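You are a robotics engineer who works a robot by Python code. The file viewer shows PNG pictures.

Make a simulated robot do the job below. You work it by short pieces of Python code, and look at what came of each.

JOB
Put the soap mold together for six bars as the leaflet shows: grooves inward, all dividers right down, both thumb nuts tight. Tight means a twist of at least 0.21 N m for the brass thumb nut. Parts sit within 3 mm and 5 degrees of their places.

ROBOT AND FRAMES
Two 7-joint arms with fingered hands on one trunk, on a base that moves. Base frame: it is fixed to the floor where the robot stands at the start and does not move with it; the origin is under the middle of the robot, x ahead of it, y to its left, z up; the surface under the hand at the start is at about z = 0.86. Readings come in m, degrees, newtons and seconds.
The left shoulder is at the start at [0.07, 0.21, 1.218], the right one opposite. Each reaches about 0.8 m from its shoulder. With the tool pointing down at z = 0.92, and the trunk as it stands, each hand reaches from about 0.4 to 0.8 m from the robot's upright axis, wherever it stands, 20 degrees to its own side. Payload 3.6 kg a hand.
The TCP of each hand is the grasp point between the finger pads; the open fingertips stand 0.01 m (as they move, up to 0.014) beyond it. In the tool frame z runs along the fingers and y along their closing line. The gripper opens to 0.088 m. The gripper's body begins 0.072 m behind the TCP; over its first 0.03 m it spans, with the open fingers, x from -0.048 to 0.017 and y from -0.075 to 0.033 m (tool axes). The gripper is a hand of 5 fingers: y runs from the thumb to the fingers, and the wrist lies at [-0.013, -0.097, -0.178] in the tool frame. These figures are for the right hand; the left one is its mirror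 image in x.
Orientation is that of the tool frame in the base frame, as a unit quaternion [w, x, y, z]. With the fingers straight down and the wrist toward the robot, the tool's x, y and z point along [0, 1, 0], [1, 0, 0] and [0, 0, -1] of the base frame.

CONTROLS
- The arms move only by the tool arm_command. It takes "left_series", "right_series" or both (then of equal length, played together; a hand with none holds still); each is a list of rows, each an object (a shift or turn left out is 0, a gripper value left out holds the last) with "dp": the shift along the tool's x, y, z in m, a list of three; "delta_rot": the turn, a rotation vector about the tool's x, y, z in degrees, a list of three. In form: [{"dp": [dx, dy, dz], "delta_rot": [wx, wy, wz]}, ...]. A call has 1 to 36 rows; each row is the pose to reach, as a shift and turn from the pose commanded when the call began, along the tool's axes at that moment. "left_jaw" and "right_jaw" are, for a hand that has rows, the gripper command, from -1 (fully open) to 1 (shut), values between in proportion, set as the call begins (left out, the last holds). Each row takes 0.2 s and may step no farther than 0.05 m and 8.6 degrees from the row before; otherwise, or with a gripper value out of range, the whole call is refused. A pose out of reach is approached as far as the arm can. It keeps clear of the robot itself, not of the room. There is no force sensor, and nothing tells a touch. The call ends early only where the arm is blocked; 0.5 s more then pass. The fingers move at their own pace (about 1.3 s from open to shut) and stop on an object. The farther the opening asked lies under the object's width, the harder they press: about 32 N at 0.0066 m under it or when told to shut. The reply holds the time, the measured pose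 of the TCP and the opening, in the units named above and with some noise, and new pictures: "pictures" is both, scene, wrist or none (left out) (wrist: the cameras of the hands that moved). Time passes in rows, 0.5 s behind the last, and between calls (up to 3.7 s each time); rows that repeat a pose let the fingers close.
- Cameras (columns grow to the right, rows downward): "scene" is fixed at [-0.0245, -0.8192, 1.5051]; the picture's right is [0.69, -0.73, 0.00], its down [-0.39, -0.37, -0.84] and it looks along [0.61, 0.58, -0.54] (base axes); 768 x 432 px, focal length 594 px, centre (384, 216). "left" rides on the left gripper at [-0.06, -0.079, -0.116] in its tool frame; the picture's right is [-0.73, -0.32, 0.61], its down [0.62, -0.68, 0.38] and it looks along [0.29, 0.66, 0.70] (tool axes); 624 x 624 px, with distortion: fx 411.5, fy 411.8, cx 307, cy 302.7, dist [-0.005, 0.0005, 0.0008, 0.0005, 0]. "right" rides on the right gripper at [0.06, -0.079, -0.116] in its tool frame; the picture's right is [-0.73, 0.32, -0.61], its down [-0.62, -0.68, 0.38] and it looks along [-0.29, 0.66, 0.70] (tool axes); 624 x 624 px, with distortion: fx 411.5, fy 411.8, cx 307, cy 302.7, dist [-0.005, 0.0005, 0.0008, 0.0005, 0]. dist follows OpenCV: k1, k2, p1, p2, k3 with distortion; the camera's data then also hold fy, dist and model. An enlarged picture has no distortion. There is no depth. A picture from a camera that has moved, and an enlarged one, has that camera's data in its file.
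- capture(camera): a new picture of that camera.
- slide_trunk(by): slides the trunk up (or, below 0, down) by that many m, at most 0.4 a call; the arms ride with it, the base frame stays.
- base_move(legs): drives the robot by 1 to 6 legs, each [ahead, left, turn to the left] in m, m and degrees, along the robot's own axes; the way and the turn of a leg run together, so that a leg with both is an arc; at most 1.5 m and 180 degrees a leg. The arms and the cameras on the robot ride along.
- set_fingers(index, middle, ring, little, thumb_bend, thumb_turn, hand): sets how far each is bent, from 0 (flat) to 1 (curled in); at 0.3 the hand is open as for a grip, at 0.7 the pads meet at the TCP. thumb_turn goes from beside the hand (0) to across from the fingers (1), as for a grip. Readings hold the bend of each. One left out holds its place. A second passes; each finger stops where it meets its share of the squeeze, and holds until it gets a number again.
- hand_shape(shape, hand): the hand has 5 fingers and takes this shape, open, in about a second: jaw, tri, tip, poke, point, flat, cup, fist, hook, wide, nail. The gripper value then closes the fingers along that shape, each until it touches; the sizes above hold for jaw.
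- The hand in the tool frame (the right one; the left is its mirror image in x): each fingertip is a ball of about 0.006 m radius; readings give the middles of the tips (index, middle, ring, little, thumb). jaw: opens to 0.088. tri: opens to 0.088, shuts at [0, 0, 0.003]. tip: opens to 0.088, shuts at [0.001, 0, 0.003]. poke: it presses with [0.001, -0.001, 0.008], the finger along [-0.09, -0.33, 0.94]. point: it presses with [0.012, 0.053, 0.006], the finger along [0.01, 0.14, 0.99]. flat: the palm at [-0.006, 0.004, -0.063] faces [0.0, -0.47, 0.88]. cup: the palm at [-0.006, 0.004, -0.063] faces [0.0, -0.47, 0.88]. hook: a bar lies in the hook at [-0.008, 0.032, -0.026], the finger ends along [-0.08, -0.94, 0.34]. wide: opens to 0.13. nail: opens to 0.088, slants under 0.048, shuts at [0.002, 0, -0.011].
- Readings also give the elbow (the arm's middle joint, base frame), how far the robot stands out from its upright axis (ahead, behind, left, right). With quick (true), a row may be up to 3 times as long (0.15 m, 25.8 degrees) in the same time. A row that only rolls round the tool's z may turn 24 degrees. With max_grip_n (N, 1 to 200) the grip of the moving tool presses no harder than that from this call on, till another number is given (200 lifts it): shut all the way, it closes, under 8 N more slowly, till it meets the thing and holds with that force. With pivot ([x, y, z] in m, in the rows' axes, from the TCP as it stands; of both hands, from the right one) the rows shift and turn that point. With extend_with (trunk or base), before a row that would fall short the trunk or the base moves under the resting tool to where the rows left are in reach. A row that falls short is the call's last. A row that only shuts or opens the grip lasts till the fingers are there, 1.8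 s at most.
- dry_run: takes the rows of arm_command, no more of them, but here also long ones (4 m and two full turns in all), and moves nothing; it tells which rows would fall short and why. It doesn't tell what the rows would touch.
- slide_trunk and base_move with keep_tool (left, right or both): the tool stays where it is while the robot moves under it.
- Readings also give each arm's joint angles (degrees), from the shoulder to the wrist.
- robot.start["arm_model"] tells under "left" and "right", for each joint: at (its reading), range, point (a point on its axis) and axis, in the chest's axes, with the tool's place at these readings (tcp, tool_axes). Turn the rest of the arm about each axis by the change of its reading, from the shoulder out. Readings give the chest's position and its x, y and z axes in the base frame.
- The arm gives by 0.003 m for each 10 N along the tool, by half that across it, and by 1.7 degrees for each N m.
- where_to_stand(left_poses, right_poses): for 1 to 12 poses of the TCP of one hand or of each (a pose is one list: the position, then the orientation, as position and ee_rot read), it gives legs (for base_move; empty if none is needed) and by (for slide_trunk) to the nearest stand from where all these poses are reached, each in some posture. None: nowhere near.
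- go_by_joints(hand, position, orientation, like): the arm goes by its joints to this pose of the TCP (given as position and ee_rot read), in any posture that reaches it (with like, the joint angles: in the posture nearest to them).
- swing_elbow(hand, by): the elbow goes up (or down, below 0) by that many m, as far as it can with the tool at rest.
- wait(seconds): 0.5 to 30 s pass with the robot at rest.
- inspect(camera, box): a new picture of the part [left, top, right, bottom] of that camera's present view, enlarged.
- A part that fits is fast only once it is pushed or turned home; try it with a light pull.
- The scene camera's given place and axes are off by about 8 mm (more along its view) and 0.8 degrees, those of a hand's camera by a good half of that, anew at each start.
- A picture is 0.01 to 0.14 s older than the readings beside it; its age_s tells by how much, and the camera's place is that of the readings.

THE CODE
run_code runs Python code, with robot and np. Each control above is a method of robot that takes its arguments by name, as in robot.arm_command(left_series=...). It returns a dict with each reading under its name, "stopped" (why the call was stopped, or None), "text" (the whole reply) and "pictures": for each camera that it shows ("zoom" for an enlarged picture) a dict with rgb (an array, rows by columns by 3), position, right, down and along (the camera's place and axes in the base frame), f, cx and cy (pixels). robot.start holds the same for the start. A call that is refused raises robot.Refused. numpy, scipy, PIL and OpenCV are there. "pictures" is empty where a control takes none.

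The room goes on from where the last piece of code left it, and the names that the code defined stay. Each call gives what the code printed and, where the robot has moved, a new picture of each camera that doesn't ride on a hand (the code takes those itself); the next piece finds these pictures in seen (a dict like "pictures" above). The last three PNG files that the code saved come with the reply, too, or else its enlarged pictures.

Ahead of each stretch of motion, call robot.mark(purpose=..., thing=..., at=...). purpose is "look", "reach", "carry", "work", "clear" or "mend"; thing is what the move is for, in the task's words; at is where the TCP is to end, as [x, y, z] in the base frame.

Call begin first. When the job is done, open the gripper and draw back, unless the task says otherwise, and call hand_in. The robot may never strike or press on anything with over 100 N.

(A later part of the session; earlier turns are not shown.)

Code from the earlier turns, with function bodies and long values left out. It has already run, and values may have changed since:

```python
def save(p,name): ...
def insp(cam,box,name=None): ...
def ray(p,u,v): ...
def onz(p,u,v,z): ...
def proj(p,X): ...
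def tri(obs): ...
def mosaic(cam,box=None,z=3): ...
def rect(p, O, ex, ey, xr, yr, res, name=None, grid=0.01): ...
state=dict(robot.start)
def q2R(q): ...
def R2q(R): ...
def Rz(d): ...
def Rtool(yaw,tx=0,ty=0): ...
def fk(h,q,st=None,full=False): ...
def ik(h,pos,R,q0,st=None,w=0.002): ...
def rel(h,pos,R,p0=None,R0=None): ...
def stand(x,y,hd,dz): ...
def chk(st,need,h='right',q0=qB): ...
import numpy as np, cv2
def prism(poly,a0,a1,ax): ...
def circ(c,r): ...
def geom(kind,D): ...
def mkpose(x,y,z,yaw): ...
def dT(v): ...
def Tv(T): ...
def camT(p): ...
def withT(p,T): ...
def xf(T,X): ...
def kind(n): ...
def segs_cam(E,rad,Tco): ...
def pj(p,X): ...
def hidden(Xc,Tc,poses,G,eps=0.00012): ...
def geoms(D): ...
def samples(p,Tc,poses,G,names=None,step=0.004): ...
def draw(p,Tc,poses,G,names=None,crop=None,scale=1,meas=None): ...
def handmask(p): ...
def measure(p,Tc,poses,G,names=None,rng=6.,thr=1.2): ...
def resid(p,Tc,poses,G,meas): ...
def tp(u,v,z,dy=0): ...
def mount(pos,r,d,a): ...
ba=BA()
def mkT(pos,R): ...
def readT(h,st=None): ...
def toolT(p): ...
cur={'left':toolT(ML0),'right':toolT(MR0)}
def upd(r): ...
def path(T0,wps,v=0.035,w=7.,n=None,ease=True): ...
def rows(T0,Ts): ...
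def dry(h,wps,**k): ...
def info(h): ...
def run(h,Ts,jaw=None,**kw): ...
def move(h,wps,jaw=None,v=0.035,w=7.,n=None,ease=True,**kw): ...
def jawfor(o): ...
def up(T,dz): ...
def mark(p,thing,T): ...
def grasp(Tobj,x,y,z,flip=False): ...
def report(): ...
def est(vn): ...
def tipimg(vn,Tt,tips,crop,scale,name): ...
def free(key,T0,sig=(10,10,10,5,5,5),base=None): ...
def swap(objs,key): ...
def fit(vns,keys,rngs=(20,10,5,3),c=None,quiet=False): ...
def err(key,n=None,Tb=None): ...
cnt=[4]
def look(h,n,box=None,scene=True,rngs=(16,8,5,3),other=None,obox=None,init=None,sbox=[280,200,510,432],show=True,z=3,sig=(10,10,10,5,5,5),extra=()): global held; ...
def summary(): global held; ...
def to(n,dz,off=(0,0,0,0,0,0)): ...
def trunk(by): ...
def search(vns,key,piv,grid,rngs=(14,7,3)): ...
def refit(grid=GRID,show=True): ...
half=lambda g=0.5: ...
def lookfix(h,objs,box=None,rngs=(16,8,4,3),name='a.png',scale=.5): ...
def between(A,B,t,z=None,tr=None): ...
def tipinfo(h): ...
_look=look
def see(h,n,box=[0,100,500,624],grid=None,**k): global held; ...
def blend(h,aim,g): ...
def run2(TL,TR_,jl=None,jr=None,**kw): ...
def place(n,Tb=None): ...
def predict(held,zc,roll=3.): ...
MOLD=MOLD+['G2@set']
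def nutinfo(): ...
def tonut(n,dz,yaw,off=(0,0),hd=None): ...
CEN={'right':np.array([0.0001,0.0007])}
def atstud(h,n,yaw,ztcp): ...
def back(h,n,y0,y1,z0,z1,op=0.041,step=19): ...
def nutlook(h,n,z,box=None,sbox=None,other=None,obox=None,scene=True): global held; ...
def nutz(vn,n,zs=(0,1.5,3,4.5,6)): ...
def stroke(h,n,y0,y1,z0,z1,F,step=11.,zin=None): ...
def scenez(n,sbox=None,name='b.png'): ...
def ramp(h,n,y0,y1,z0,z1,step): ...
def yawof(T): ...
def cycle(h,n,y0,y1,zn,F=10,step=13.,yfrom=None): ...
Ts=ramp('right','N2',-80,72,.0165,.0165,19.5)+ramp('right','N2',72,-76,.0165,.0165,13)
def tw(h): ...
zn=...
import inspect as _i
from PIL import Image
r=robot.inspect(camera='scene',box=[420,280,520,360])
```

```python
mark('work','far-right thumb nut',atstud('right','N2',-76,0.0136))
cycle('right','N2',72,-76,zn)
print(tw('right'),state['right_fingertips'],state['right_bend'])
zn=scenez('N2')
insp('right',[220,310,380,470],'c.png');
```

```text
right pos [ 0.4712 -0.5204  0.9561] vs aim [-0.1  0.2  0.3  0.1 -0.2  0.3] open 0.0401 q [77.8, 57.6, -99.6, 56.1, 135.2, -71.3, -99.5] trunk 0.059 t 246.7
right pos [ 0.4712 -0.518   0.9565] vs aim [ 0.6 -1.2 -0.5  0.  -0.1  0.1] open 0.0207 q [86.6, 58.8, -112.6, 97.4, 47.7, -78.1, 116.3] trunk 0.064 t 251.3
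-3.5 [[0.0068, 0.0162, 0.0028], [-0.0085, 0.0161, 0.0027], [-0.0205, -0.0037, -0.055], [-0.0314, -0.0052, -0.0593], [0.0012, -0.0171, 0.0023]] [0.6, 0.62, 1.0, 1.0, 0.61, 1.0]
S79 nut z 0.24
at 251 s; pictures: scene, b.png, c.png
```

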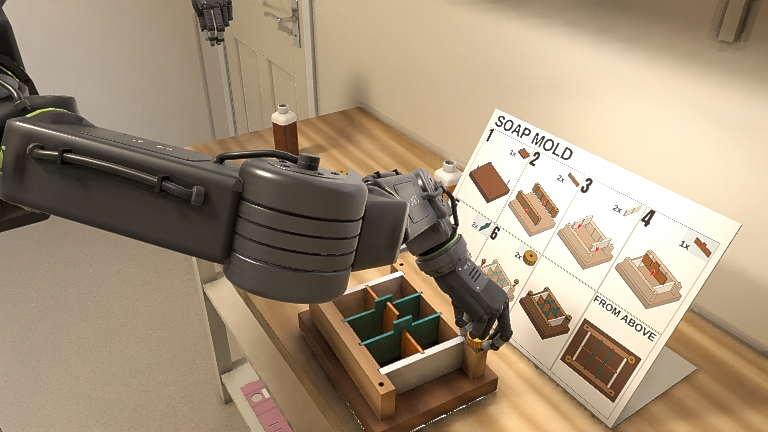

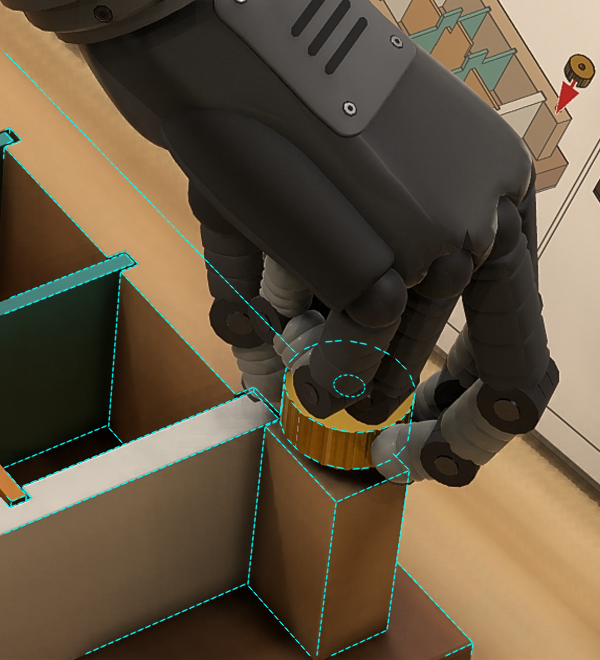

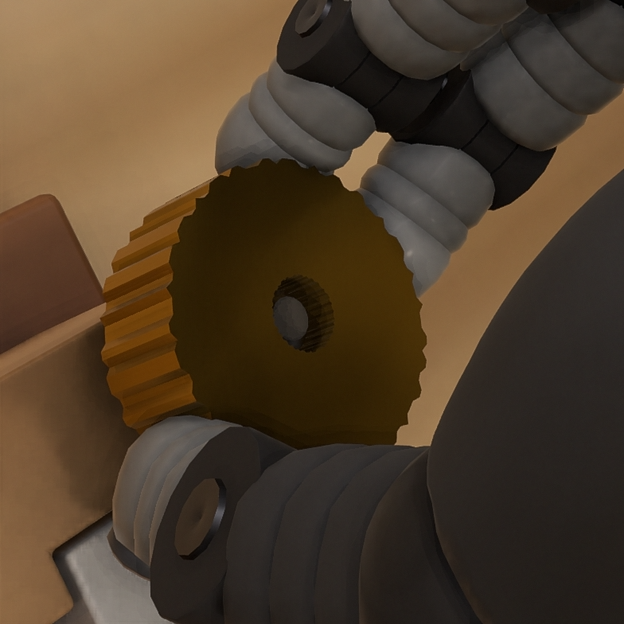

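```python
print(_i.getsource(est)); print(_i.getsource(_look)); 
M=mosaic('right',[230,320,360,460],6); Image.fromarray(M['rgb']).save('a.png'); print(M['rgb'].shape,{k:M[k] for k in M if k!='rgb'})
print([a for a in dir(ba) if not a.startswith('__')])
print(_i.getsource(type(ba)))
```

```text
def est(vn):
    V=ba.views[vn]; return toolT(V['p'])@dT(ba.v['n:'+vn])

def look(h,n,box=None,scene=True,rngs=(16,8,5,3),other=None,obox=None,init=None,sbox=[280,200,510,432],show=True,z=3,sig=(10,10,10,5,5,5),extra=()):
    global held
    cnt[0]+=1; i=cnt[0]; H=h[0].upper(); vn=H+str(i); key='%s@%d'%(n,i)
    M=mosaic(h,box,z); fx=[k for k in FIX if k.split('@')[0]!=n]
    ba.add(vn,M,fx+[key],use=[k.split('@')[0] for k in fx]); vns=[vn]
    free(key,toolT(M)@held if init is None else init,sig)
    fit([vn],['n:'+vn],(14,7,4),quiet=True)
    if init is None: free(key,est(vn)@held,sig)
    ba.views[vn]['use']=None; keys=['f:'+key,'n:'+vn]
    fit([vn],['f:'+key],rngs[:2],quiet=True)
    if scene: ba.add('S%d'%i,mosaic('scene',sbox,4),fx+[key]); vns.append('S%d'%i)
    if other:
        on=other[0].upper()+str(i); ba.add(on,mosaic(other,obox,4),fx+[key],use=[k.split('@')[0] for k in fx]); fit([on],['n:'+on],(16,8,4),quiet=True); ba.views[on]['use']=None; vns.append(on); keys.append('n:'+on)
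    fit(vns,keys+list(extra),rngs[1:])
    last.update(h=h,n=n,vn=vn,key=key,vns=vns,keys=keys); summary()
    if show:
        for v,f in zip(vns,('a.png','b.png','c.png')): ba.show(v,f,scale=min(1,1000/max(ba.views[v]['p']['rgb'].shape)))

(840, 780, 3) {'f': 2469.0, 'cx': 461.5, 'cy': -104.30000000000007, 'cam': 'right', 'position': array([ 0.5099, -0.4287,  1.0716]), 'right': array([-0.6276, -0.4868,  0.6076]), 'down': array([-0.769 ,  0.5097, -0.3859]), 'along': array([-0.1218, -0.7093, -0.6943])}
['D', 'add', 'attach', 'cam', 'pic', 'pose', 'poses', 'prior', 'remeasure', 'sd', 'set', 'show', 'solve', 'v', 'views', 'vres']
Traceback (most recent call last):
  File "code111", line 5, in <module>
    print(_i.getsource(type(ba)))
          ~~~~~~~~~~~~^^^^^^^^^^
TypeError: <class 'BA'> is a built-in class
at 251 s; pictures: a.png
```

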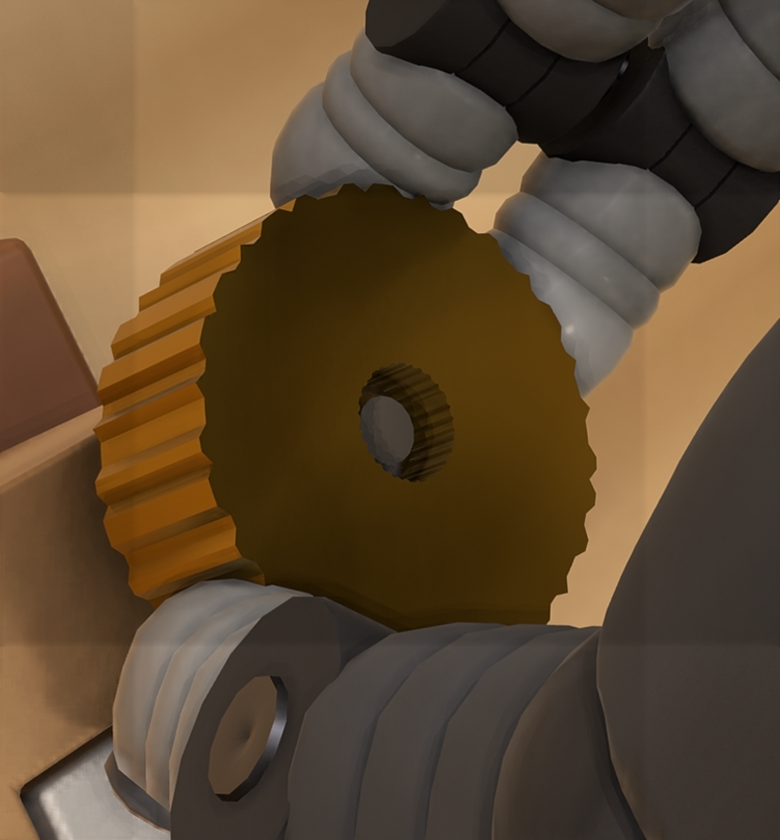

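```python
from scipy.ndimage import map_coordinates, gaussian_filter
from scipy.optimize import least_squares
KB={'right':[243,338,347,442],'left':None}
def rect(p,h,n,zt,S=0.018,N=720):
    # plan view in world axes around the stud, at height zt over the wall top; shifted by the hand's offset later
    c=place(n)[:3,3]+[0,0,zt]; g=np.linspace(-S,S,N); X,Y=np.meshgrid(g,-g)
    P=np.stack([c[0]+X,c[1]+Y,np.full_like(X,c[2])],-1)-np.array(p['position'])
    z=P@np.array(p['along']); u=p['cx']-0.5+p['f']*(P@np.array(p['right']))/z; v=p['cy']-0.5+p['f']*(P@np.array(p['down']))/z
    return cv2.remap(p['rgb'],u.astype(np.float32),v.astype(np.float32),cv2.INTER_CUBIC,borderMode=cv2.BORDER_CONSTANT)
p=insp('right',[236,330,352,446]); I=rect(p,'right','N2',0.0165,S=0.02,N=800); Image.fromarray(I).save('a.png')
```

```text
at 251 s; pictures: a.png
```

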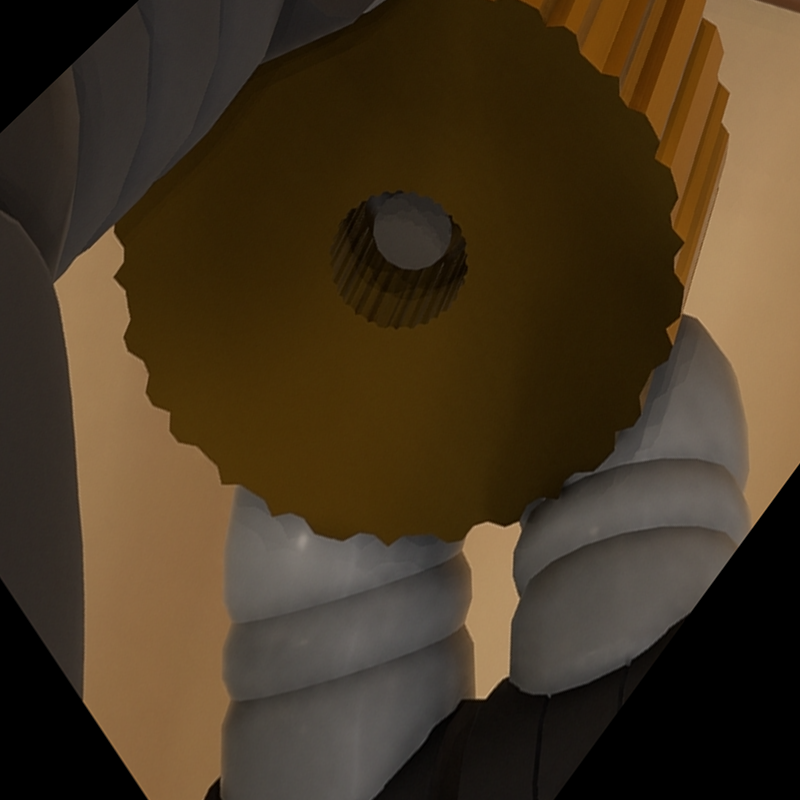

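```python
def face(h,n,box=None,c0=None,name=None,p=None):
    p=p or insp(h,box or FB[h]); S=0.026; N=1040; k=N/(2*S*1e3)
    I=rect(p,h,n,0.0165,S,N); F=I.astype(np.float32)
    Rr,G,B=F[...,0],F[...,1],F[...,2]
    m=((B<0.33*Rr)&(G>0.60*Rr)&(Rr>15)&(Rr<200)).astype(np.uint8)
    m=cv2.morphologyEx(m,cv2.MORPH_OPEN,np.ones((9,9),np.uint8))
    # circle search
    yy,xx=np.mgrid[-300:301,-300:301]; rr=np.hypot(xx,yy)/k
    K=((rr<13.3)&(rr>10)).astype(np.float32)-1.0*((rr>14.3)&(rr<15)).astype(np.float32)*2
    sc=cv2.filter2D(m.astype(np.float32),-1,K,borderType=cv2.BORDER_CONSTANT); cy,cx=np.unravel_index(np.argmax(sc),sc.shape); c=np.array([cx,cy],float)
    th=np.radians(np.arange(0,360,0.5)); rs=np.arange(12.3,15.3,0.025)
    Fs=np.stack([gaussian_filter(F[...,i],1.2) for i in range(3)],-1)
    for it in range(3):
        X=c[0]+k*rs[None]*np.cos(th)[:,None]; Y=c[1]-k*rs[None]*np.sin(th)[:,None]
        P=np.stack([map_coordinates(Fs[...,i],[Y,X],order=1) for i in range(3)],-1)
        D=np.linalg.norm(P-P[:,:10].mean(1,keepdims=True),axis=-1)
        Gd=np.gradient(D,axis=1); out=D[:,-12:].mean(1)
        j=np.argmax(Gd,1); r=rs[j]; ok=(out>18)&(Gd.max(1)>1.2)&(P[:,:10,2].mean(1)<0.4*P[:,:10,0].mean(1))&(P[:,-6:].sum((1,2))>50)
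        A=np.c_[np.ones_like(th),np.cos(th),np.sin(th),np.cos(2*th),np.sin(2*th)]
        for _ in range(4):
            w=ok; co=np.linalg.lstsq(np.r_[A[w],np.diag([0,0,0,6,6.])],np.r_[r[w],np.zeros(5)],rcond=None)[0]; e=r-A@co; ok=ok&(abs(e)<0.65)
        c=c+k*np.array([co[1],-co[2]])
    prof=np.where(ok,e,np.nan)
    # stud tip: grey disc
    yy,xx=np.mgrid[:N,:N]; inn=np.hypot(xx-c[0],yy-c[1])<3.6*k
    g=(inn&(B>0.6*Rr)&(B>0.55*np.percentile(B[inn],92))).astype(np.uint8); g=cv2.morphologyEx(g,cv2.MORPH_OPEN,np.ones((7,7),np.uint8))
    tip=None
    if g.sum()>200:
        ys,xs=np.nonzero(g); d=np.array(p['position'])-place(n)[:3,3]-[0,0,.0165]; u=d[:2]/np.linalg.norm(d[:2]); tn=np.linalg.norm(d[:2])/d[2]
        s=((xs-c[0])*u[0]-(ys-c[1])*u[1])/k; tip=float(np.percentile(s,1)/tn)
    if name:
        J=I.copy()
        for t_,r_,o in zip(th,r,ok):
            if o: cv2.circle(J,(int(c[0]+k*r_*np.cos(t_)),int(c[1]-k*r_*np.sin(t_))),1,(0,255,255),-1)
        J[g>0,2]=160; x0,y0=int(c[0]),int(c[1]); Image.fromarray(J[max(0,y0-340):y0+340,max(0,x0-340):x0+340]).save(name)
    return dict(prof=prof,c=c,r=co[0],tip=tip,n=int(ok.sum()),p=p,yaw=yawof(readT(h)))
FB={'right':[232,326,356,450]}
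f0=face('right','N2',name='a.png'); print(f0['r'],f0['tip'],f0['n'],f0['c'])
pr=np.nan_to_num(f0['prof']); F=np.abs(np.fft.rfft(pr)); print([(i,round(F[i],1)) for i in np.argsort(-F)[:10]])
for i in range(3):
    f=face('right','N2'); print(f['r'],f['tip'],f['n'],f['c'],np.degrees(np.angle(np.fft.rfft(np.nan_to_num(f['prof']))[np.argmax(F)]))/np.argmax(F))
```

```text
14.02000470942405 -0.22091028974105387 545 [520.4131 380.4453]
[(np.int64(30), np.float64(61.5)), (np.int64(29), np.float64(23.6)), (np.int64(11), np.float64(22.9)), (np.int64(33), np.float64(21.6)), (np.int64(10), np.float64(20.2)), (np.int64(8), np.float64(17.3)), (np.int64(49), np.float64(16.8)), (np.int64(18), np.float64(16.5)), (np.int64(6), np.float64(15.7)), (np.int64(31), np.float64(15.1))]
14.022205742498862 -0.22693335618875127 541 [520.5075 380.4537] -4.103288297743094
14.014413876305415 -0.21563810879602682 541 [520.5973 380.577 ] -4.050248230085374
14.019101510053101 -0.2223096520361623 546 [520.4484 380.473 ] -4.104027322560676
at 251 s; pictures: a.png
```

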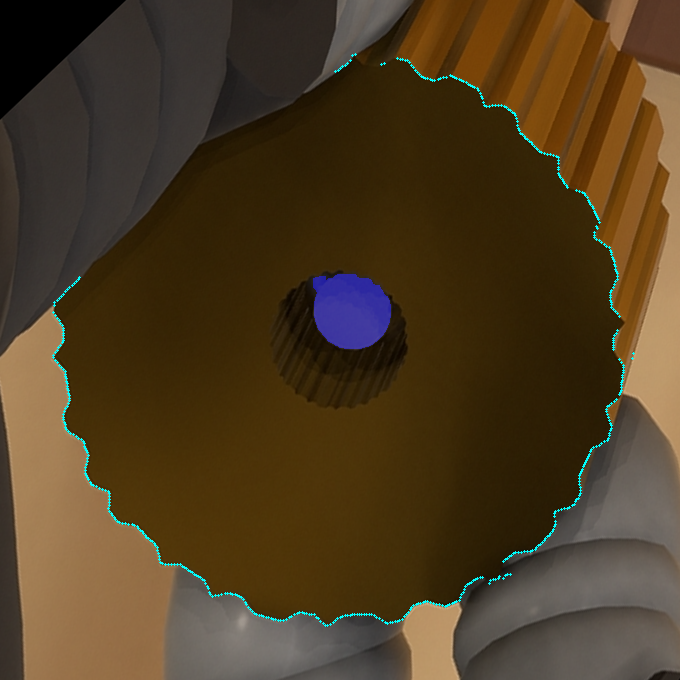

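```python
def turned(fa,fb,top=4):
    a,b=fa['prof'],fb['prof']; out=[]
    for s in range(720):
        bb=np.roll(b,s); w=~np.isnan(a)&~np.isnan(bb)
        out.append(np.corrcoef(a[w],bb[w])[0,1] if w.sum()>100 else 0)
    out=np.array(out); pk=[i for i in range(720) if out[i]>=out[i-1] and out[i]>out[(i+1)%720]]
    pk=sorted(pk,key=lambda i:-out[i])[:top]; res=[]
    for i in pk:
        y0,y1,y2=out[i-1],out[i],out[(i+1)%720]; d=0.5*(y0-y2)/(y0-2*y1+y2); res.append((round(float(((i+d)*0.5+30)%360-30),1),round(float(y1),2)))
    return res   # clockwise turn of the nut from a to b
def grip_at(h,n,y0,zn,F):
    yc=yawof(cur[h]); zc=cur[h][2,3]-place(n)[2,3]; z0=zn*1e-3+0.0135
    run(h,[cur[h]]*2+ramp(h,n,yc,y0,zc,z0,19.5),jaw=jawfor(0.041))
    run(h,[cur[h]]*2,jaw=1,max_grip_n=F)
def twist(h,n,y1,step=10.,F=None):
    y0=yawof(cur[h]); z0=cur[h][2,3]-place(n)[2,3]
    kw={} if F is None else dict(jaw=1,max_grip_n=F)
    run(h,ramp(h,n,y0,y1,z0,z0-abs(y1-y0)/360*1e-3,step),**kw)
def rep(h,n,fa,name='a.png'):
    f=face(h,n,name=name); print('hand cw',round(fa['yaw']-f['yaw'],1),'nut cw',turned(fa,f),'tip',round(f['tip'],3) if f['tip'] is not None else None,'r',round(f['r'],2),'n',f['n'],'tw',tw(h),state[h+'_fingertips'][:2],state[h+'_fingertips'][4]); return f
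mark('work','far-right thumb nut',atstud('right','N2',-76,0.0135))
grip_at('right','N2',72,zn,15); f1=rep('right','N2',f0,'a.png')
twist('right','N2',15); f2=rep('right','N2',f1,'b.png')
```

```text
right pos [ 0.4699 -0.5211  0.9557] vs aim [ 1.  -0.8  0.4  0.2 -0.   0.1] open 0.0406 q [75.8, 57.6, -96.3, 55.9, 132.9, -72.2, -99.0] trunk 0.061 t 255.2
right pos [ 0.4705 -0.5199  0.9568] vs aim [ 0.8  0.5 -0.7  0.4  0.1  0.1] open 0.0193 q [75.9, 57.4, -96.3, 55.8, 132.9, -72.2, -98.9] trunk 0.062 t 256.9
hand cw -148.0 nut cw [(0.4, 0.67), (264.1, 0.53), (228.0, 0.47), (84.2, 0.46)] tip -0.196 r 14.09 n 531 tw -0.9 [[0.0078, 0.015, 0.0042], [-0.0084, 0.017, 0.0032]] [0.0002, -0.017, 0.0019]
right pos [ 0.4719 -0.5182  0.9565] vs aim [ 1.6  1.8 -0.6 -0.1 -0.1  0. ] open 0.0177 q [89.1, 72.9, -115.6, 89.7, 103.0, -27.3, -20.0] trunk 0.06 t 258.7
hand cw 57.0 nut cw [(52.8, 0.82), (232.1, 0.41), (256.4, 0.4), (149.1, 0.39)] tip -0.285 r 13.96 n 521 tw 0.7 [[0.0078, 0.015, 0.0042], [-0.0084, 0.017, 0.0032]] [-0.0007, -0.017, 0.0022]
at 259 s; pictures: scene, a.png, b.png
```

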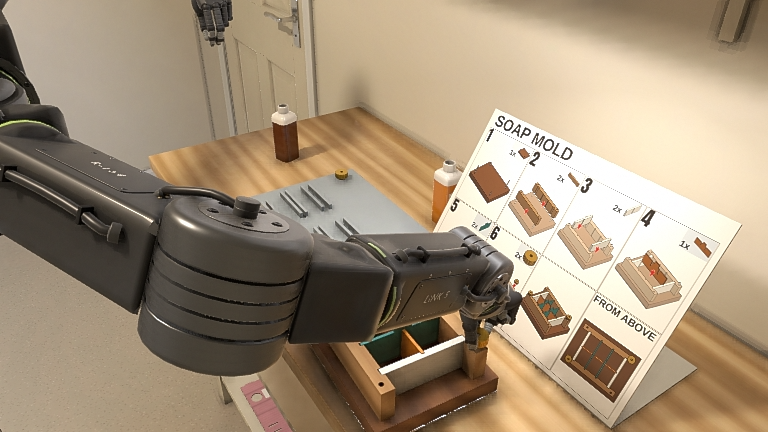

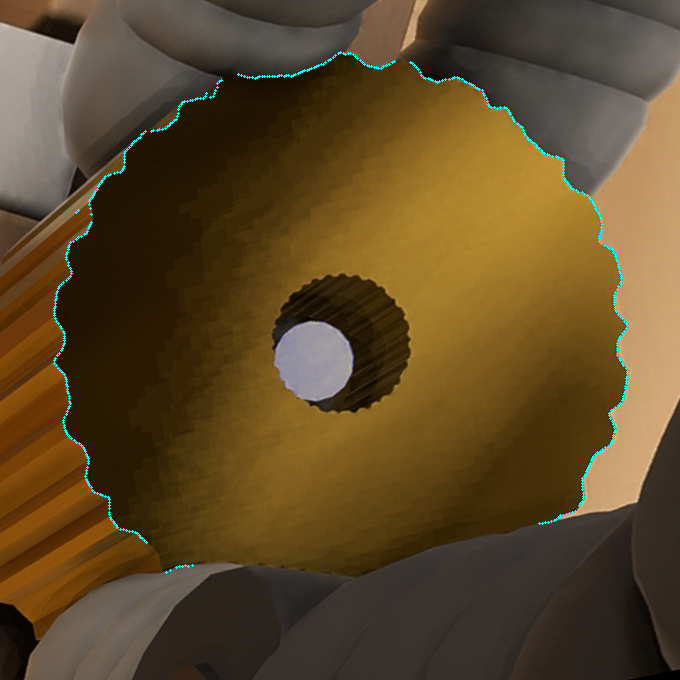

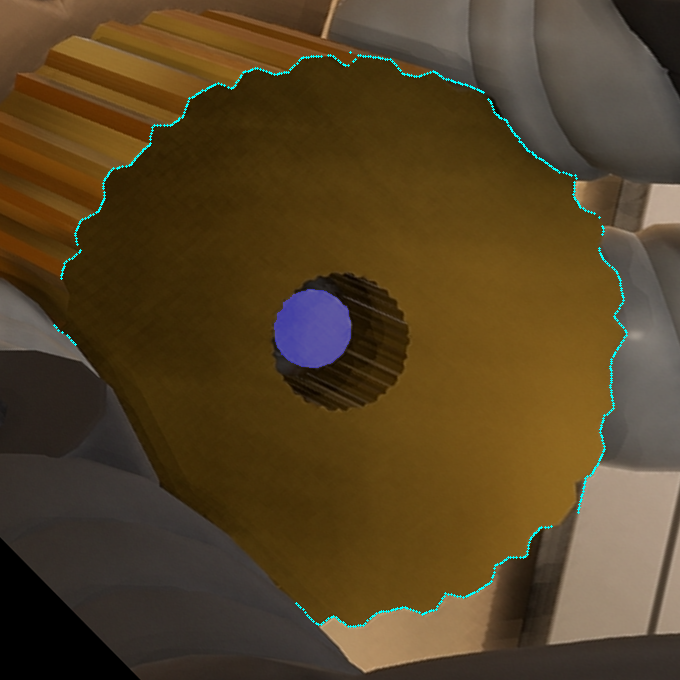

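```python
twist('right','N2',-25); f3=rep('right','N2',f2,'a.png')
print(scenez('N2'))
```

```text
right pos [ 0.4729 -0.5158  0.9562] vs aim [ 4.6  0.5 -0.4 -0.7 -0.  -0.3] open 0.0181 q [87.7, 72.2, -114.2, 102.2, 44.2, -42.4, 68.5] trunk 0.06 t 260.2
hand cw 39.6 nut cw [(169.2, 0.42), (23.6, 0.4), (117.8, 0.34), (33.1, 0.3)] tip -0.209 r 13.75 n 483 tw 1.2 [[0.0083, 0.0134, 0.003], [-0.0081, 0.0183, 0.0032]] [-0.0006, -0.0166, 0.0021]
S80 nut z -0.11
-0.11
at 260 s; pictures: scene, a.png, b.png
```

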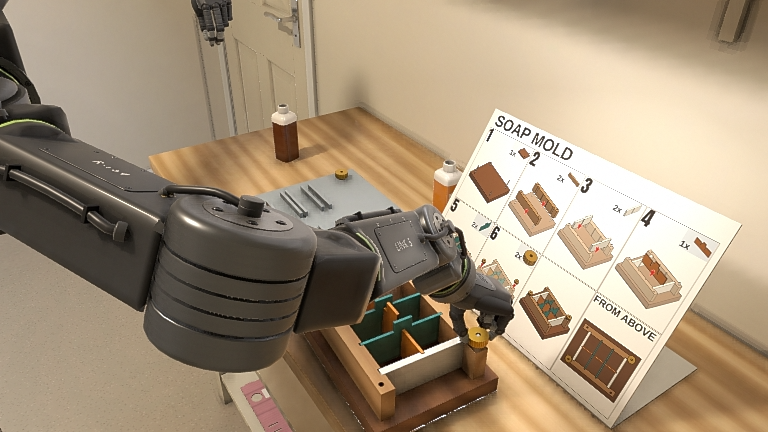

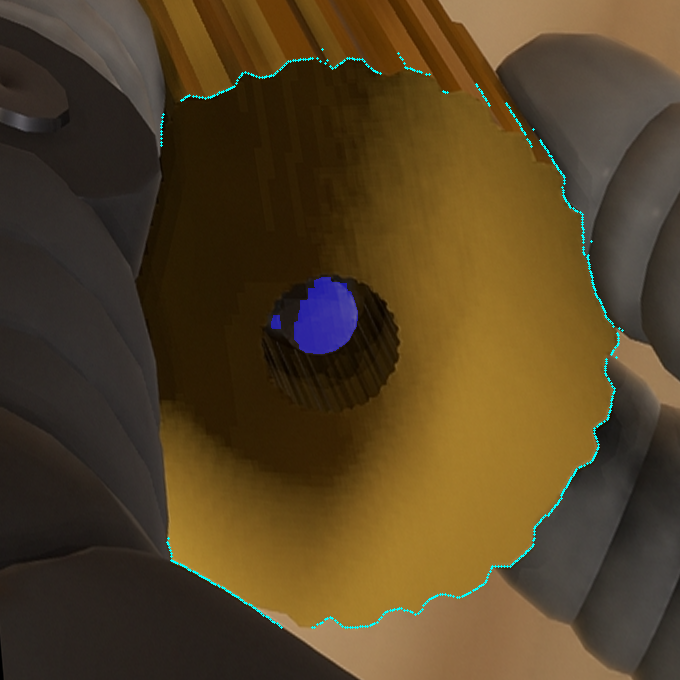

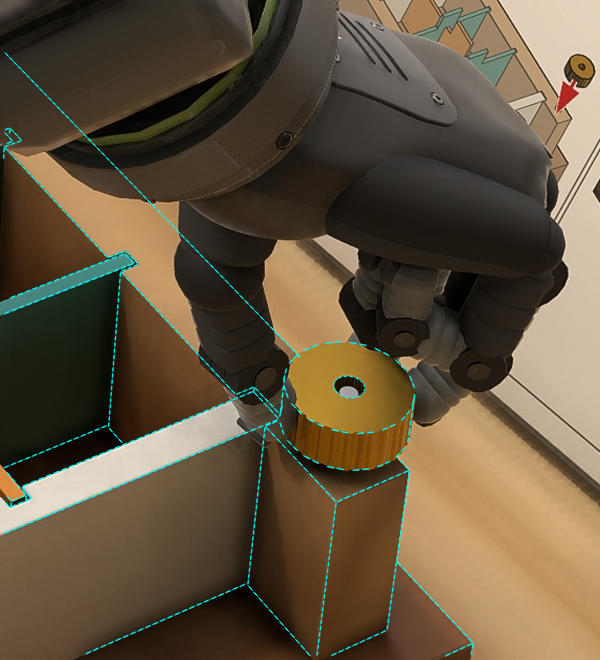

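```python
insp('right',[200,300,400,500],'a.png')
cnt[0]+=1; vn='S%d'%cnt[0]; ba.add(vn,mosaic('scene',[290,270,520,432],4),MOLD); ba.show(vn,'b.png')
r=robot.capture(camera='right'); print({k:v for k,v in r.items() if k.startswith('right')})
insp('scene',[450,305,510,365],'c.png');
```

```text
{}
at 260 s; pictures: a.png, b.png, c.png
```

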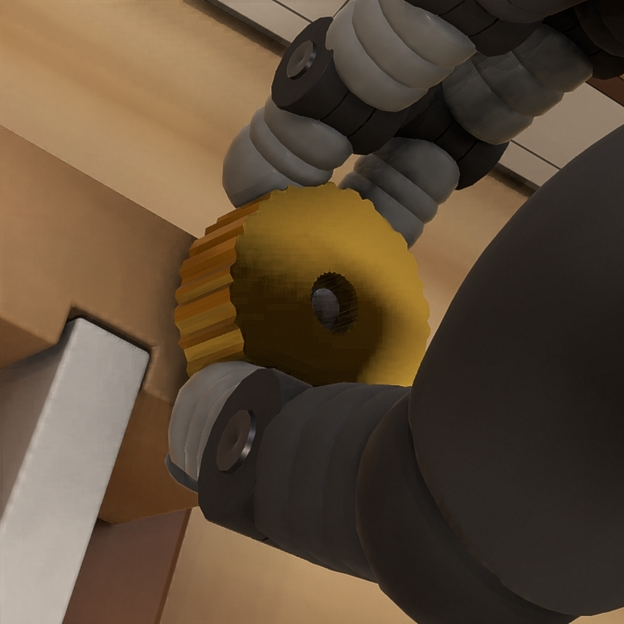

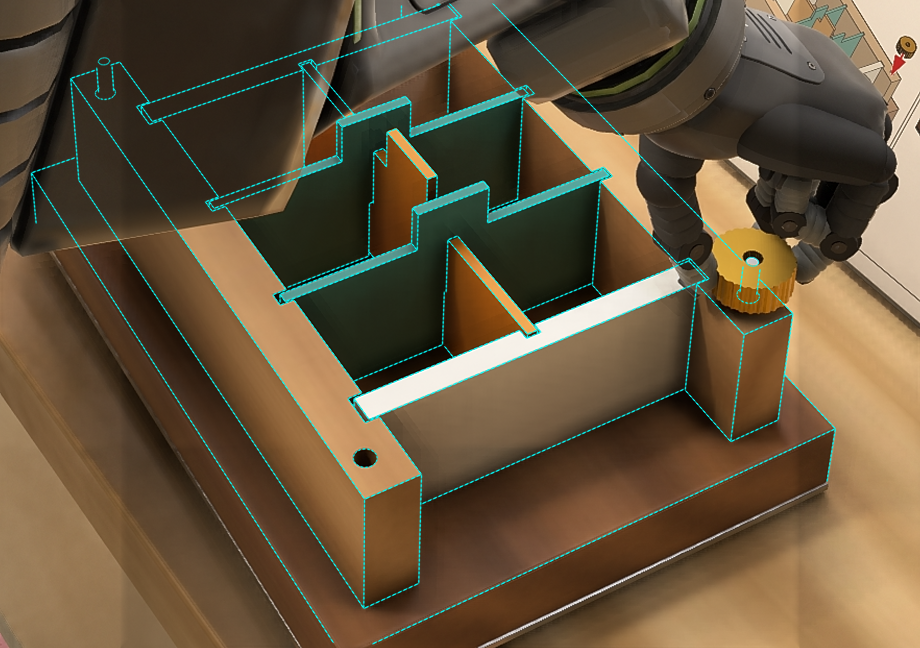

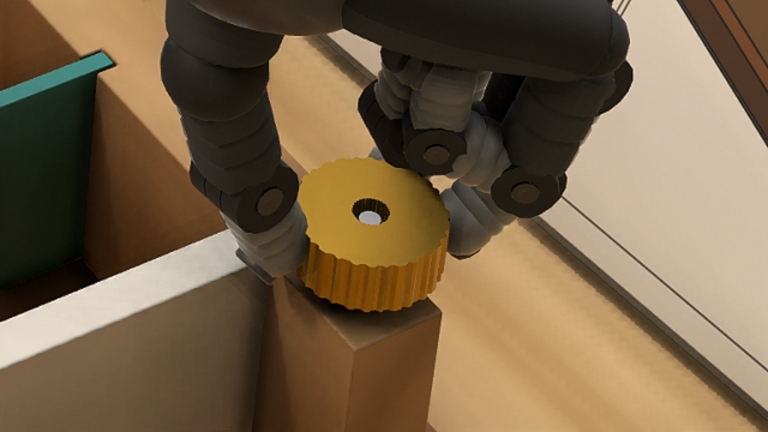

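```python
def face(h,n,box=None,name=None,p=None,yaw=None):
    p=p or insp(h,box or FB[h]); S=0.026; N=1040; k=N/(2*S*1e3)
    yaw=yawof(toolT(p)) if yaw is None else yaw
    I=rect(p,h,n,0.0165,S,N); F=I.astype(np.float32)
    Rr,G,B=F[...,0],F[...,1],F[...,2]
    m=((B<0.33*Rr)&(G>0.60*Rr)&(Rr>15)&(Rr<230)).astype(np.uint8)
    m=cv2.morphologyEx(m,cv2.MORPH_OPEN,np.ones((9,9),np.uint8))
    yy,xx=np.mgrid[-300:301,-300:301]; rr=np.hypot(xx,yy)/k
    K=((rr<13.3)&(rr>10)).astype(np.float32)-1.0*((rr>14.3)&(rr<15)).astype(np.float32)*2
    sc=cv2.filter2D(m.astype(np.float32),-1,K,borderType=cv2.BORDER_CONSTANT); cy,cx=np.unravel_index(np.argmax(sc),sc.shape); c=np.array([cx,cy],float)
    # refine on the bore's rim
    L=gaussian_filter(F.sum(-1),1.2); Lg=np.log(L+20); gy,gx=np.gradient(Lg); gm=np.minimum(np.hypot(gx,gy),0.06)
    yy,xx=np.mgrid[-80:81,-80:81]; rr=np.hypot(xx,yy)/k; Kb=np.exp(-((rr-3.33)/0.09)**2)-0.6*np.exp(-((rr-3.75)/0.15)**2)
    sb=cv2.filter2D(gm.astype(np.float32),-1,Kb.astype(np.float32)); W=sb[cy-60:cy+61,cx-60:cx+61]; j,i=np.unravel_index(np.argmax(W),W.shape); c=np.array([cx-60+i,cy-60+j],float); cb=c.copy()
    th=np.radians(np.arange(0,360,0.5)); rs=np.arange(12.9,15.1,0.025)
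    Fs=np.stack([gaussian_filter(F[...,i],1.2) for i in range(3)],-1)
    sg=1 if h=='right' else -1
    dth=(np.degrees(th)-(yaw+180-sg*5)+180)%360-180
    for it in range(3):
        X=c[0]+k*rs[None]*np.cos(th)[:,None]; Y=c[1]-k*rs[None]*np.sin(th)[:,None]
        P=np.stack([map_coordinates(Fs[...,i],[Y,X],order=1) for i in range(3)],-1)
        D=np.linalg.norm(P-P[:,:8].mean(1,keepdims=True),axis=-1)
        Gd=np.gradient(D,axis=1); out=D[:,-12:].mean(1)
        j=np.argmax(Gd,1); r=rs[j]; ok=(out>18)&(Gd.max(1)>1.0)&(P[:,:8,2].mean(1)<0.4*P[:,:8,0].mean(1))&(P[:,-6:].sum((1,2))>50)
        grey=P[:,-10:,2].mean(1)>0.62*P[:,-10:,0].mean(1)
        ok&=~(grey&(abs(dth)<100))
        A=np.c_[np.ones_like(th),np.cos(th),np.sin(th),np.cos(2*th),np.sin(2*th)]
        for _ in range(4):
            w=ok; co=np.linalg.lstsq(np.r_[A[w],np.diag([0,6,6,10,10.])],np.r_[r[w],np.zeros(5)],rcond=None)[0]; e=r-A@co; ok=ok&(abs(e)<0.55)
        c=c+k*np.array([co[1],-co[2]])
    prof=np.where(ok,e,np.nan)
    yy,xx=np.mgrid[:N,:N]; inn=np.hypot(xx-c[0],yy-c[1])<3.6*k
    g=(inn&(B>0.6*Rr)&(B>0.55*np.percentile(B[inn],92))).astype(np.uint8); g=cv2.morphologyEx(g,cv2.MORPH_OPEN,np.ones((7,7),np.uint8))
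    tip=None
    if g.sum()>200:
        ys,xs=np.nonzero(g); d=np.array(p['position'])-place(n)[:3,3]-[0,0,.0165]; u=d[:2]/np.linalg.norm(d[:2]); tn=np.linalg.norm(d[:2])/d[2]
        s=((xs-c[0])*u[0]-(ys-c[1])*u[1])/k; tip=float(np.percentile(s,1)/tn)
    if name:
        J=I.copy()
        for t_,r_,o in zip(th,r,ok):
            if o: cv2.circle(J,(int(c[0]+k*r_*np.cos(t_)),int(c[1]-k*r_*np.sin(t_))),1,(0,255,255),-1)
        cv2.circle(J,(int(cb[0]),int(cb[1])),int(3.33*k),(255,0,0),1)
        J[g>0,2]=160; x0,y0=int(c[0]),int(c[1]); Image.fromarray(J[max(0,y0-340):y0+340,max(0,x0-340):x0+340]).save(name)
    return dict(prof=prof,c=c,cb=cb,r=co[0],tip=tip,n=int(ok.sum()),p=p,yaw=yaw)
FB['right']=[228,322,372,466]
fs=[face('right','N2',p=f['p']) for f in (f0,f1,f2)]+[face('right','N2',name='a.png')]
for f in fs: print(round(f['yaw'],1),f['c'].round(1),f['cb'],round(f['r'],2),f['tip'],f['n'],turned(fs[0],f),turned(fs[2],f,2))
f0,f1,f2,f3=fs
```

```text
Traceback (most recent call last):
  File "code117", line 47, in <module>
    fs=[face('right','N2',p=f['p']) for f in (f0,f1,f2)]+[face('right','N2',name='a.png')]
        ~~~~^^^^^^^^^^^^^^^^^^^^^^^
  File "code117", line 4, in face
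    yaw=yawof(toolT(p)) if yaw is None else yaw
              ~~~~~^^^
  File "code16", line 7, in toolT
    def toolT(p): return camT(p)@np.linalg.inv(MOUNT[p['cam']])
                                                     ~^^^^^^^
KeyError: 'cam'
at 260 s; pictures: none, as the robot has not moved
```

```python
_toolT=toolT
def insp(cam,box,name=None):
    r=robot.inspect(camera=cam,box=box); p=dict(r['pictures']['zoom']); p['cam']=cam
    if name: save(p,name)
    return p
for f in (f0,f1,f2): f['p']=dict(f['p'],cam='right')
fs=[face('right','N2',p=f['p']) for f in (f0,f1,f2)]+[face('right','N2',name='a.png')]
for f in fs: print(round(f['yaw'],1),f['c'].round(1),f['cb'],round(f['r'],2),f['tip'],f['n'],turned(fs[0],f),turned(fs[2],f,2))
f0,f1,f2,f3=fs
ys=[toolT(insp('right',[228,322,372,466])) for i in range(12)]
print(np.array([Tv(np.linalg.inv(cur['right'])@T) for T in ys]).round(2))
```

```text
-76.0 [519.7 379.5] [519. 380.] 14.05 -0.2567897400781669 522 [(0.0, 1.0), (96.2, 0.66), (263.8, 0.66), (132.0, 0.64)] [(307.4, 0.9), (163.6, 0.58)]
72.1 [475.8 625.5] [476. 626.] 14.14 -0.23466808945576648 510 [(0.0, 0.95), (36.2, 0.64), (143.6, 0.56), (84.2, 0.55)] [(307.2, 0.9), (127.4, 0.64)]
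15.0 [370.9 507.9] [371. 508.] 14.0 -0.32081181405630727 500 [(52.6, 0.9), (196.4, 0.58), (88.6, 0.58), (137.0, 0.53)] [(0.0, 1.0), (180.0, 0.59)]
-24.7 [404.8 434.5] [403. 435.] 14.0 -0.2991093800678126 423 [(76.3, 0.75), (39.6, 0.51), (158.9, 0.51), (112.4, 0.49)] [(23.3, 0.69), (167.2, 0.51)]
[[ 4.15  0.27 -0.3  -0.62  0.03 -0.33]
 [ 4.15  0.27 -0.3  -0.62  0.03 -0.33]
 [ 4.15  0.27 -0.3  -0.62  0.03 -0.33]
 [ 4.15  0.27 -0.3  -0.62  0.03 -0.33]
 [ 4.15  0.27 -0.3  -0.62  0.03 -0.33]
 [ 4.15  0.27 -0.3  -0.62  0.03 -0.33]
 [ 4.15  0.27 -0.3  -0.62  0.03 -0.33]
 [ 4.15  0.27 -0.3  -0.62  0.03 -0.33]
 [ 4.15  0.27 -0.3  -0.62  0.03 -0.33]
 [ 4.15  0.27 -0.3  -0.62  0.03 -0.33]
 [ 4.15  0.27 -0.3  -0.62  0.03 -0.33]
 [ 4.15  0.27 -0.3  -0.62  0.03 -0.33]]
at 260 s; pictures: a.png
```

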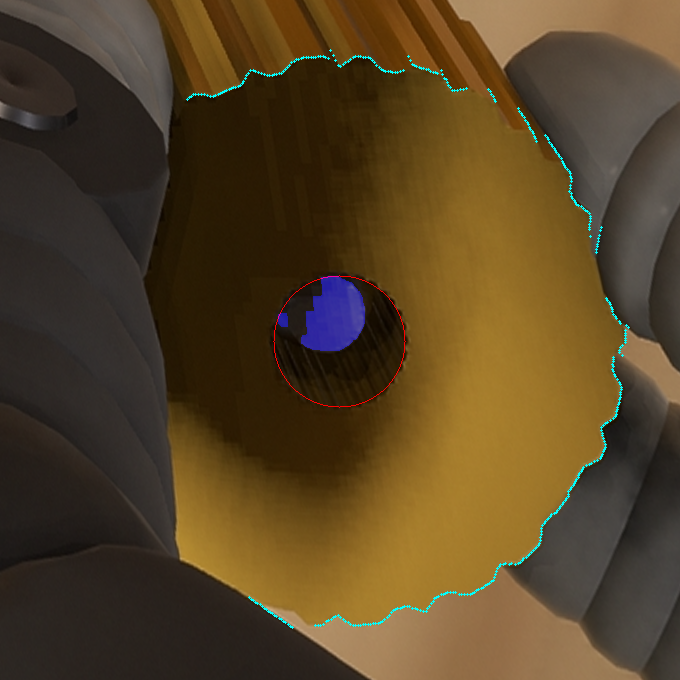

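```python
CEN['right']=[0.0010,0.0007]
mark('work','far-right thumb nut',atstud('right','N2',-58,0.0132))
run('right',[cur['right']]+[atstud('right','N2',-25,0.0133)]*2,jaw=jawfor(0.036))
run('right',[cur['right']]*2,jaw=1,max_grip_n=25)
f4=rep('right','N2',f3,'a.png')
twist('right','N2',-55,step=6); f5=rep('right','N2',f4,'b.png'); print(turned(f0,f5),turned(f2,f5))
print(Tv(np.linalg.inv(cur['right'])@toolT(f4['p'])).round(2),Tv(np.linalg.inv(cur['right'])@toolT(f5['p'])).round(2))
```

```text
right pos [ 0.4691 -0.5202  0.9545] vs aim [-0.1 -1.1  1.2 -0.5 -0.2  0.2] open 0.0364 q [87.5, 72.5, -114.1, 102.0, 44.1, -42.7, 68.5] trunk 0.06 t 262.1
right pos [ 0.469  -0.5205  0.9543] vs aim [-0.5 -1.   1.4 -0.5 -0.2  0.2] open 0.0199 q [87.5, 72.5, -114.1, 102.0, 44.0, -42.7, 68.5] trunk 0.06 t 263.9
hand cw 0.4 nut cw [(-0.9, 0.68), (59.7, 0.5), (95.7, 0.49), (215.2, 0.45)] tip -0.366 r 14.17 n 551 tw -0.4 [[0.0072, 0.018, 0.0034], [-0.0078, 0.0152, 0.0028]] [-0.0001, -0.0157, 0.0019]
right pos [ 0.4688 -0.5202  0.9528] vs aim [-1.1 -0.4  2.8 -0.4 -0.1  0.1] open 0.0175 q [86.5, 65.6, -112.7, 102.4, 41.1, -65.6, 99.5] trunk 0.06 t 265.5
hand cw 30.0 nut cw [(0.6, 0.78), (180.7, 0.67), (96.9, 0.61), (36.5, 0.54)] tip -0.35 r 14.04 n 609 tw 11.2 [[0.0086, 0.0162, 0.0029], [-0.007, 0.0123, 0.0028]] [-0.0049, -0.0145, 0.0013]
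[(75.8, 0.72), (111.8, 0.61), (171.6, 0.57), (39.7, 0.56)] [(203.1, 0.61), (22.8, 0.61), (298.8, 0.57), (118.9, 0.56)]
[ -1.18   1.38   0.7   -0.62  -0.13 -29.92] [-2.14  0.65  2.36 -0.5  -0.02  0.12]
at 266 s; pictures: scene, a.png, b.png
```

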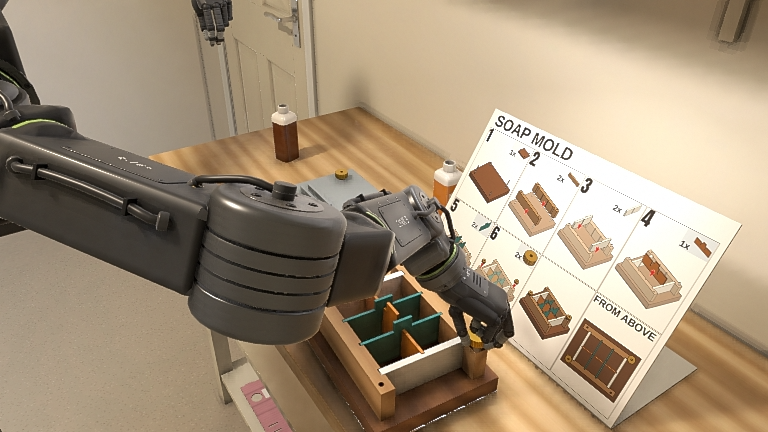

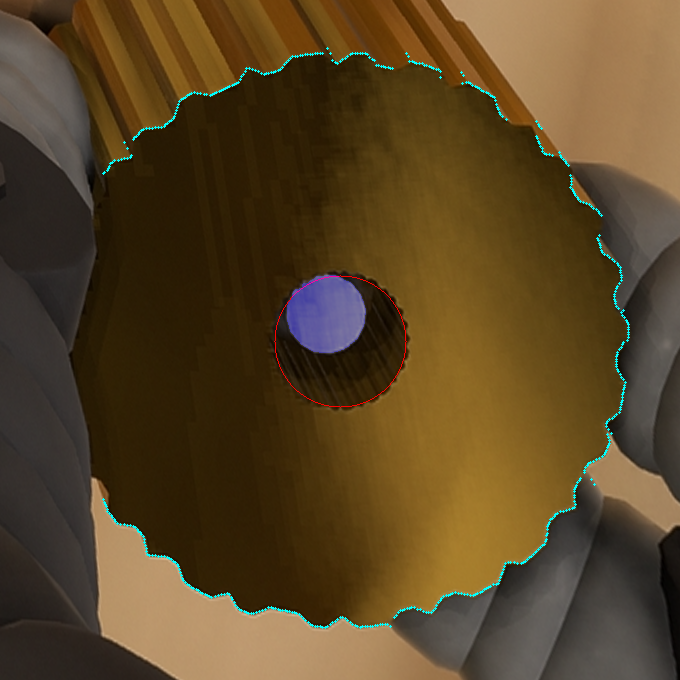

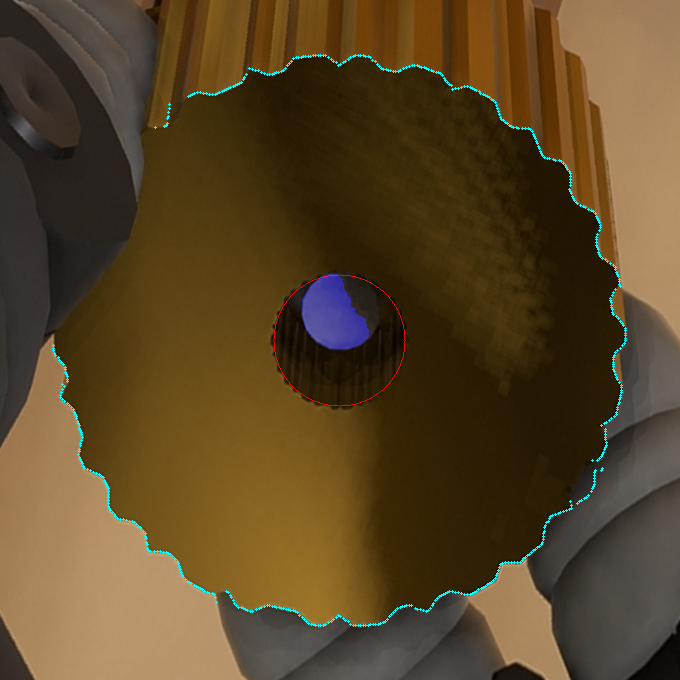

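```python
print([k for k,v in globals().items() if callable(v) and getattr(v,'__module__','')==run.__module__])
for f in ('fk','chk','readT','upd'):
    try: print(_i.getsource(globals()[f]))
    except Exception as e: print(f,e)
print(robot.capture(camera='right')['text'])
print(state['right_ee_rot'],state['right_position'],state['right_bend'],state['chest axes'],state['chest position'])
```

```text
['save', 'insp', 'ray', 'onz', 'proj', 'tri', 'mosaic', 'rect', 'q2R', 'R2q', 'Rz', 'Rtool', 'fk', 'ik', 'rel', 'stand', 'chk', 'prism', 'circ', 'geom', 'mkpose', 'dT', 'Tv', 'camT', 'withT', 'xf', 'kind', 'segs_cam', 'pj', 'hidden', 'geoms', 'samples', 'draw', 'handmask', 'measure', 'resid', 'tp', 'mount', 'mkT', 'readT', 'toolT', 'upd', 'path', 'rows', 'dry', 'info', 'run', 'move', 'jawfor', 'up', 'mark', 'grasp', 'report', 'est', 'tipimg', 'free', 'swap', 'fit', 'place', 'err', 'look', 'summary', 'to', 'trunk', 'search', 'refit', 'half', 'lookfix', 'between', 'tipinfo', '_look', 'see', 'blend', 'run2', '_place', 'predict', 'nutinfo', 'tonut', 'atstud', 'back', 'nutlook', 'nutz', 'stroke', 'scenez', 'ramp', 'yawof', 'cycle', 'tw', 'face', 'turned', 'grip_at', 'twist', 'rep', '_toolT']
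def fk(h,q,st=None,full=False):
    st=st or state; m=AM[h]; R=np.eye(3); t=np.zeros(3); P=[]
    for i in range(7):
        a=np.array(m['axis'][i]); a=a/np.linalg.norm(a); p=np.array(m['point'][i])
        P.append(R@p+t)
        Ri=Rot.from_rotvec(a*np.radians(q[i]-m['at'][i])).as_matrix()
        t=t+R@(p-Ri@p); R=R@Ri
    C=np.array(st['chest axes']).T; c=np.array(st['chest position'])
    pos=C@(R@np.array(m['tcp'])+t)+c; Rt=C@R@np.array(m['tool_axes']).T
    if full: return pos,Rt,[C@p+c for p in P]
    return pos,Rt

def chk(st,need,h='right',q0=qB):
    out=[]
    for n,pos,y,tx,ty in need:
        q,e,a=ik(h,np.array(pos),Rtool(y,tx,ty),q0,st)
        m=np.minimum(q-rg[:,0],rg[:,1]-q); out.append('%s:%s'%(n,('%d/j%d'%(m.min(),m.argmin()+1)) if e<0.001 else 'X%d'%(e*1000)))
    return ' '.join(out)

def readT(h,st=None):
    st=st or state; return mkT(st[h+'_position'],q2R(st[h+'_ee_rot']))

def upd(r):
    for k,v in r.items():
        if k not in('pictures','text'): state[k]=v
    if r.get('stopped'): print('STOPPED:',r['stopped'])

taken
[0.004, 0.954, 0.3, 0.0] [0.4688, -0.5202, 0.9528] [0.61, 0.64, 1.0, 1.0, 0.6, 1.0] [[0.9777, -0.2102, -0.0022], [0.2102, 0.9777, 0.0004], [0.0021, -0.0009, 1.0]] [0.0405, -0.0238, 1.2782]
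at 266 s; pictures: none, as the robot has not moved
```

```python
Q={'f1':([75.9,57.4,-96.3,55.8,132.9,-72.2,-98.9],f1),'f2':([89.1,72.9,-115.6,89.7,103.0,-27.3,-20.0],f2),'f3':([87.7,72.2,-114.2,102.2,44.2,-42.4,68.5],f3),'f4':([87.5,72.5,-114.1,102.0,44.0,-42.7,68.5],f4),'f5':([86.5,65.6,-112.7,102.4,41.1,-65.6,99.5],f5),'f0':([86.6,58.8,-112.6,97.4,47.7,-78.1,116.3],f0)}
for k,(q,f) in Q.items():
    pos,R=fk('right',q); print(k,Tv(np.linalg.inv(mkT(pos,R))@toolT(f['p'])).round(2))
# camera's own view of the hand's pose against the mold
vn=lookfix('right',MOLD,[0,150,420,624],'a.png')
print(Tv(np.linalg.inv(cur['right'])@est(vn)).round(2),ba.v['n:'+vn].round(2))
```

```text
f1 [-2.23 -1.26 -0.16 -0.05  0.24 -0.07]
f2 [-1.65  1.22  1.14  0.07  0.18 -0.  ]
f3 [-0.66  3.14  0.58  0.1  -0.05  0.08]
f4 [-1.72  3.24  0.91  0.11  0.08 -0.07]
f5 [-0.92  3.89  2.16  0.01  0.11  0.13]
f0 [ 1.11  3.78 -2.07  0.   -0.13 -0.02]
Traceback (most recent call last):
  File "code121", line 6, in <module>
    vn=lookfix('right',MOLD,[0,150,420,624],'a.png')
  File "code46", line 11, in lookfix
    cnt[0]+=1; vn=h[0].upper()+str(cnt[0]); ba.add(vn,mosaic(h,box,3),objs); fit([vn],['n:'+vn],rngs)
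                                                                             ~~~^^^^^^^^^^^^^^^^^^^^^
  File "code25", line 8, in fit
    ba.remeasure(vns,rng); o=ba.solve(vns,keys,3,c=c or max(0.8,rng/4))
    ~~~~~~~~~~~~^^^^^^^^^
TypeError: bad operand type for unary -: 'str'
at 266 s; pictures: 1214_zoom.png, 1215_zoom.png, 1216_zoom.png
```

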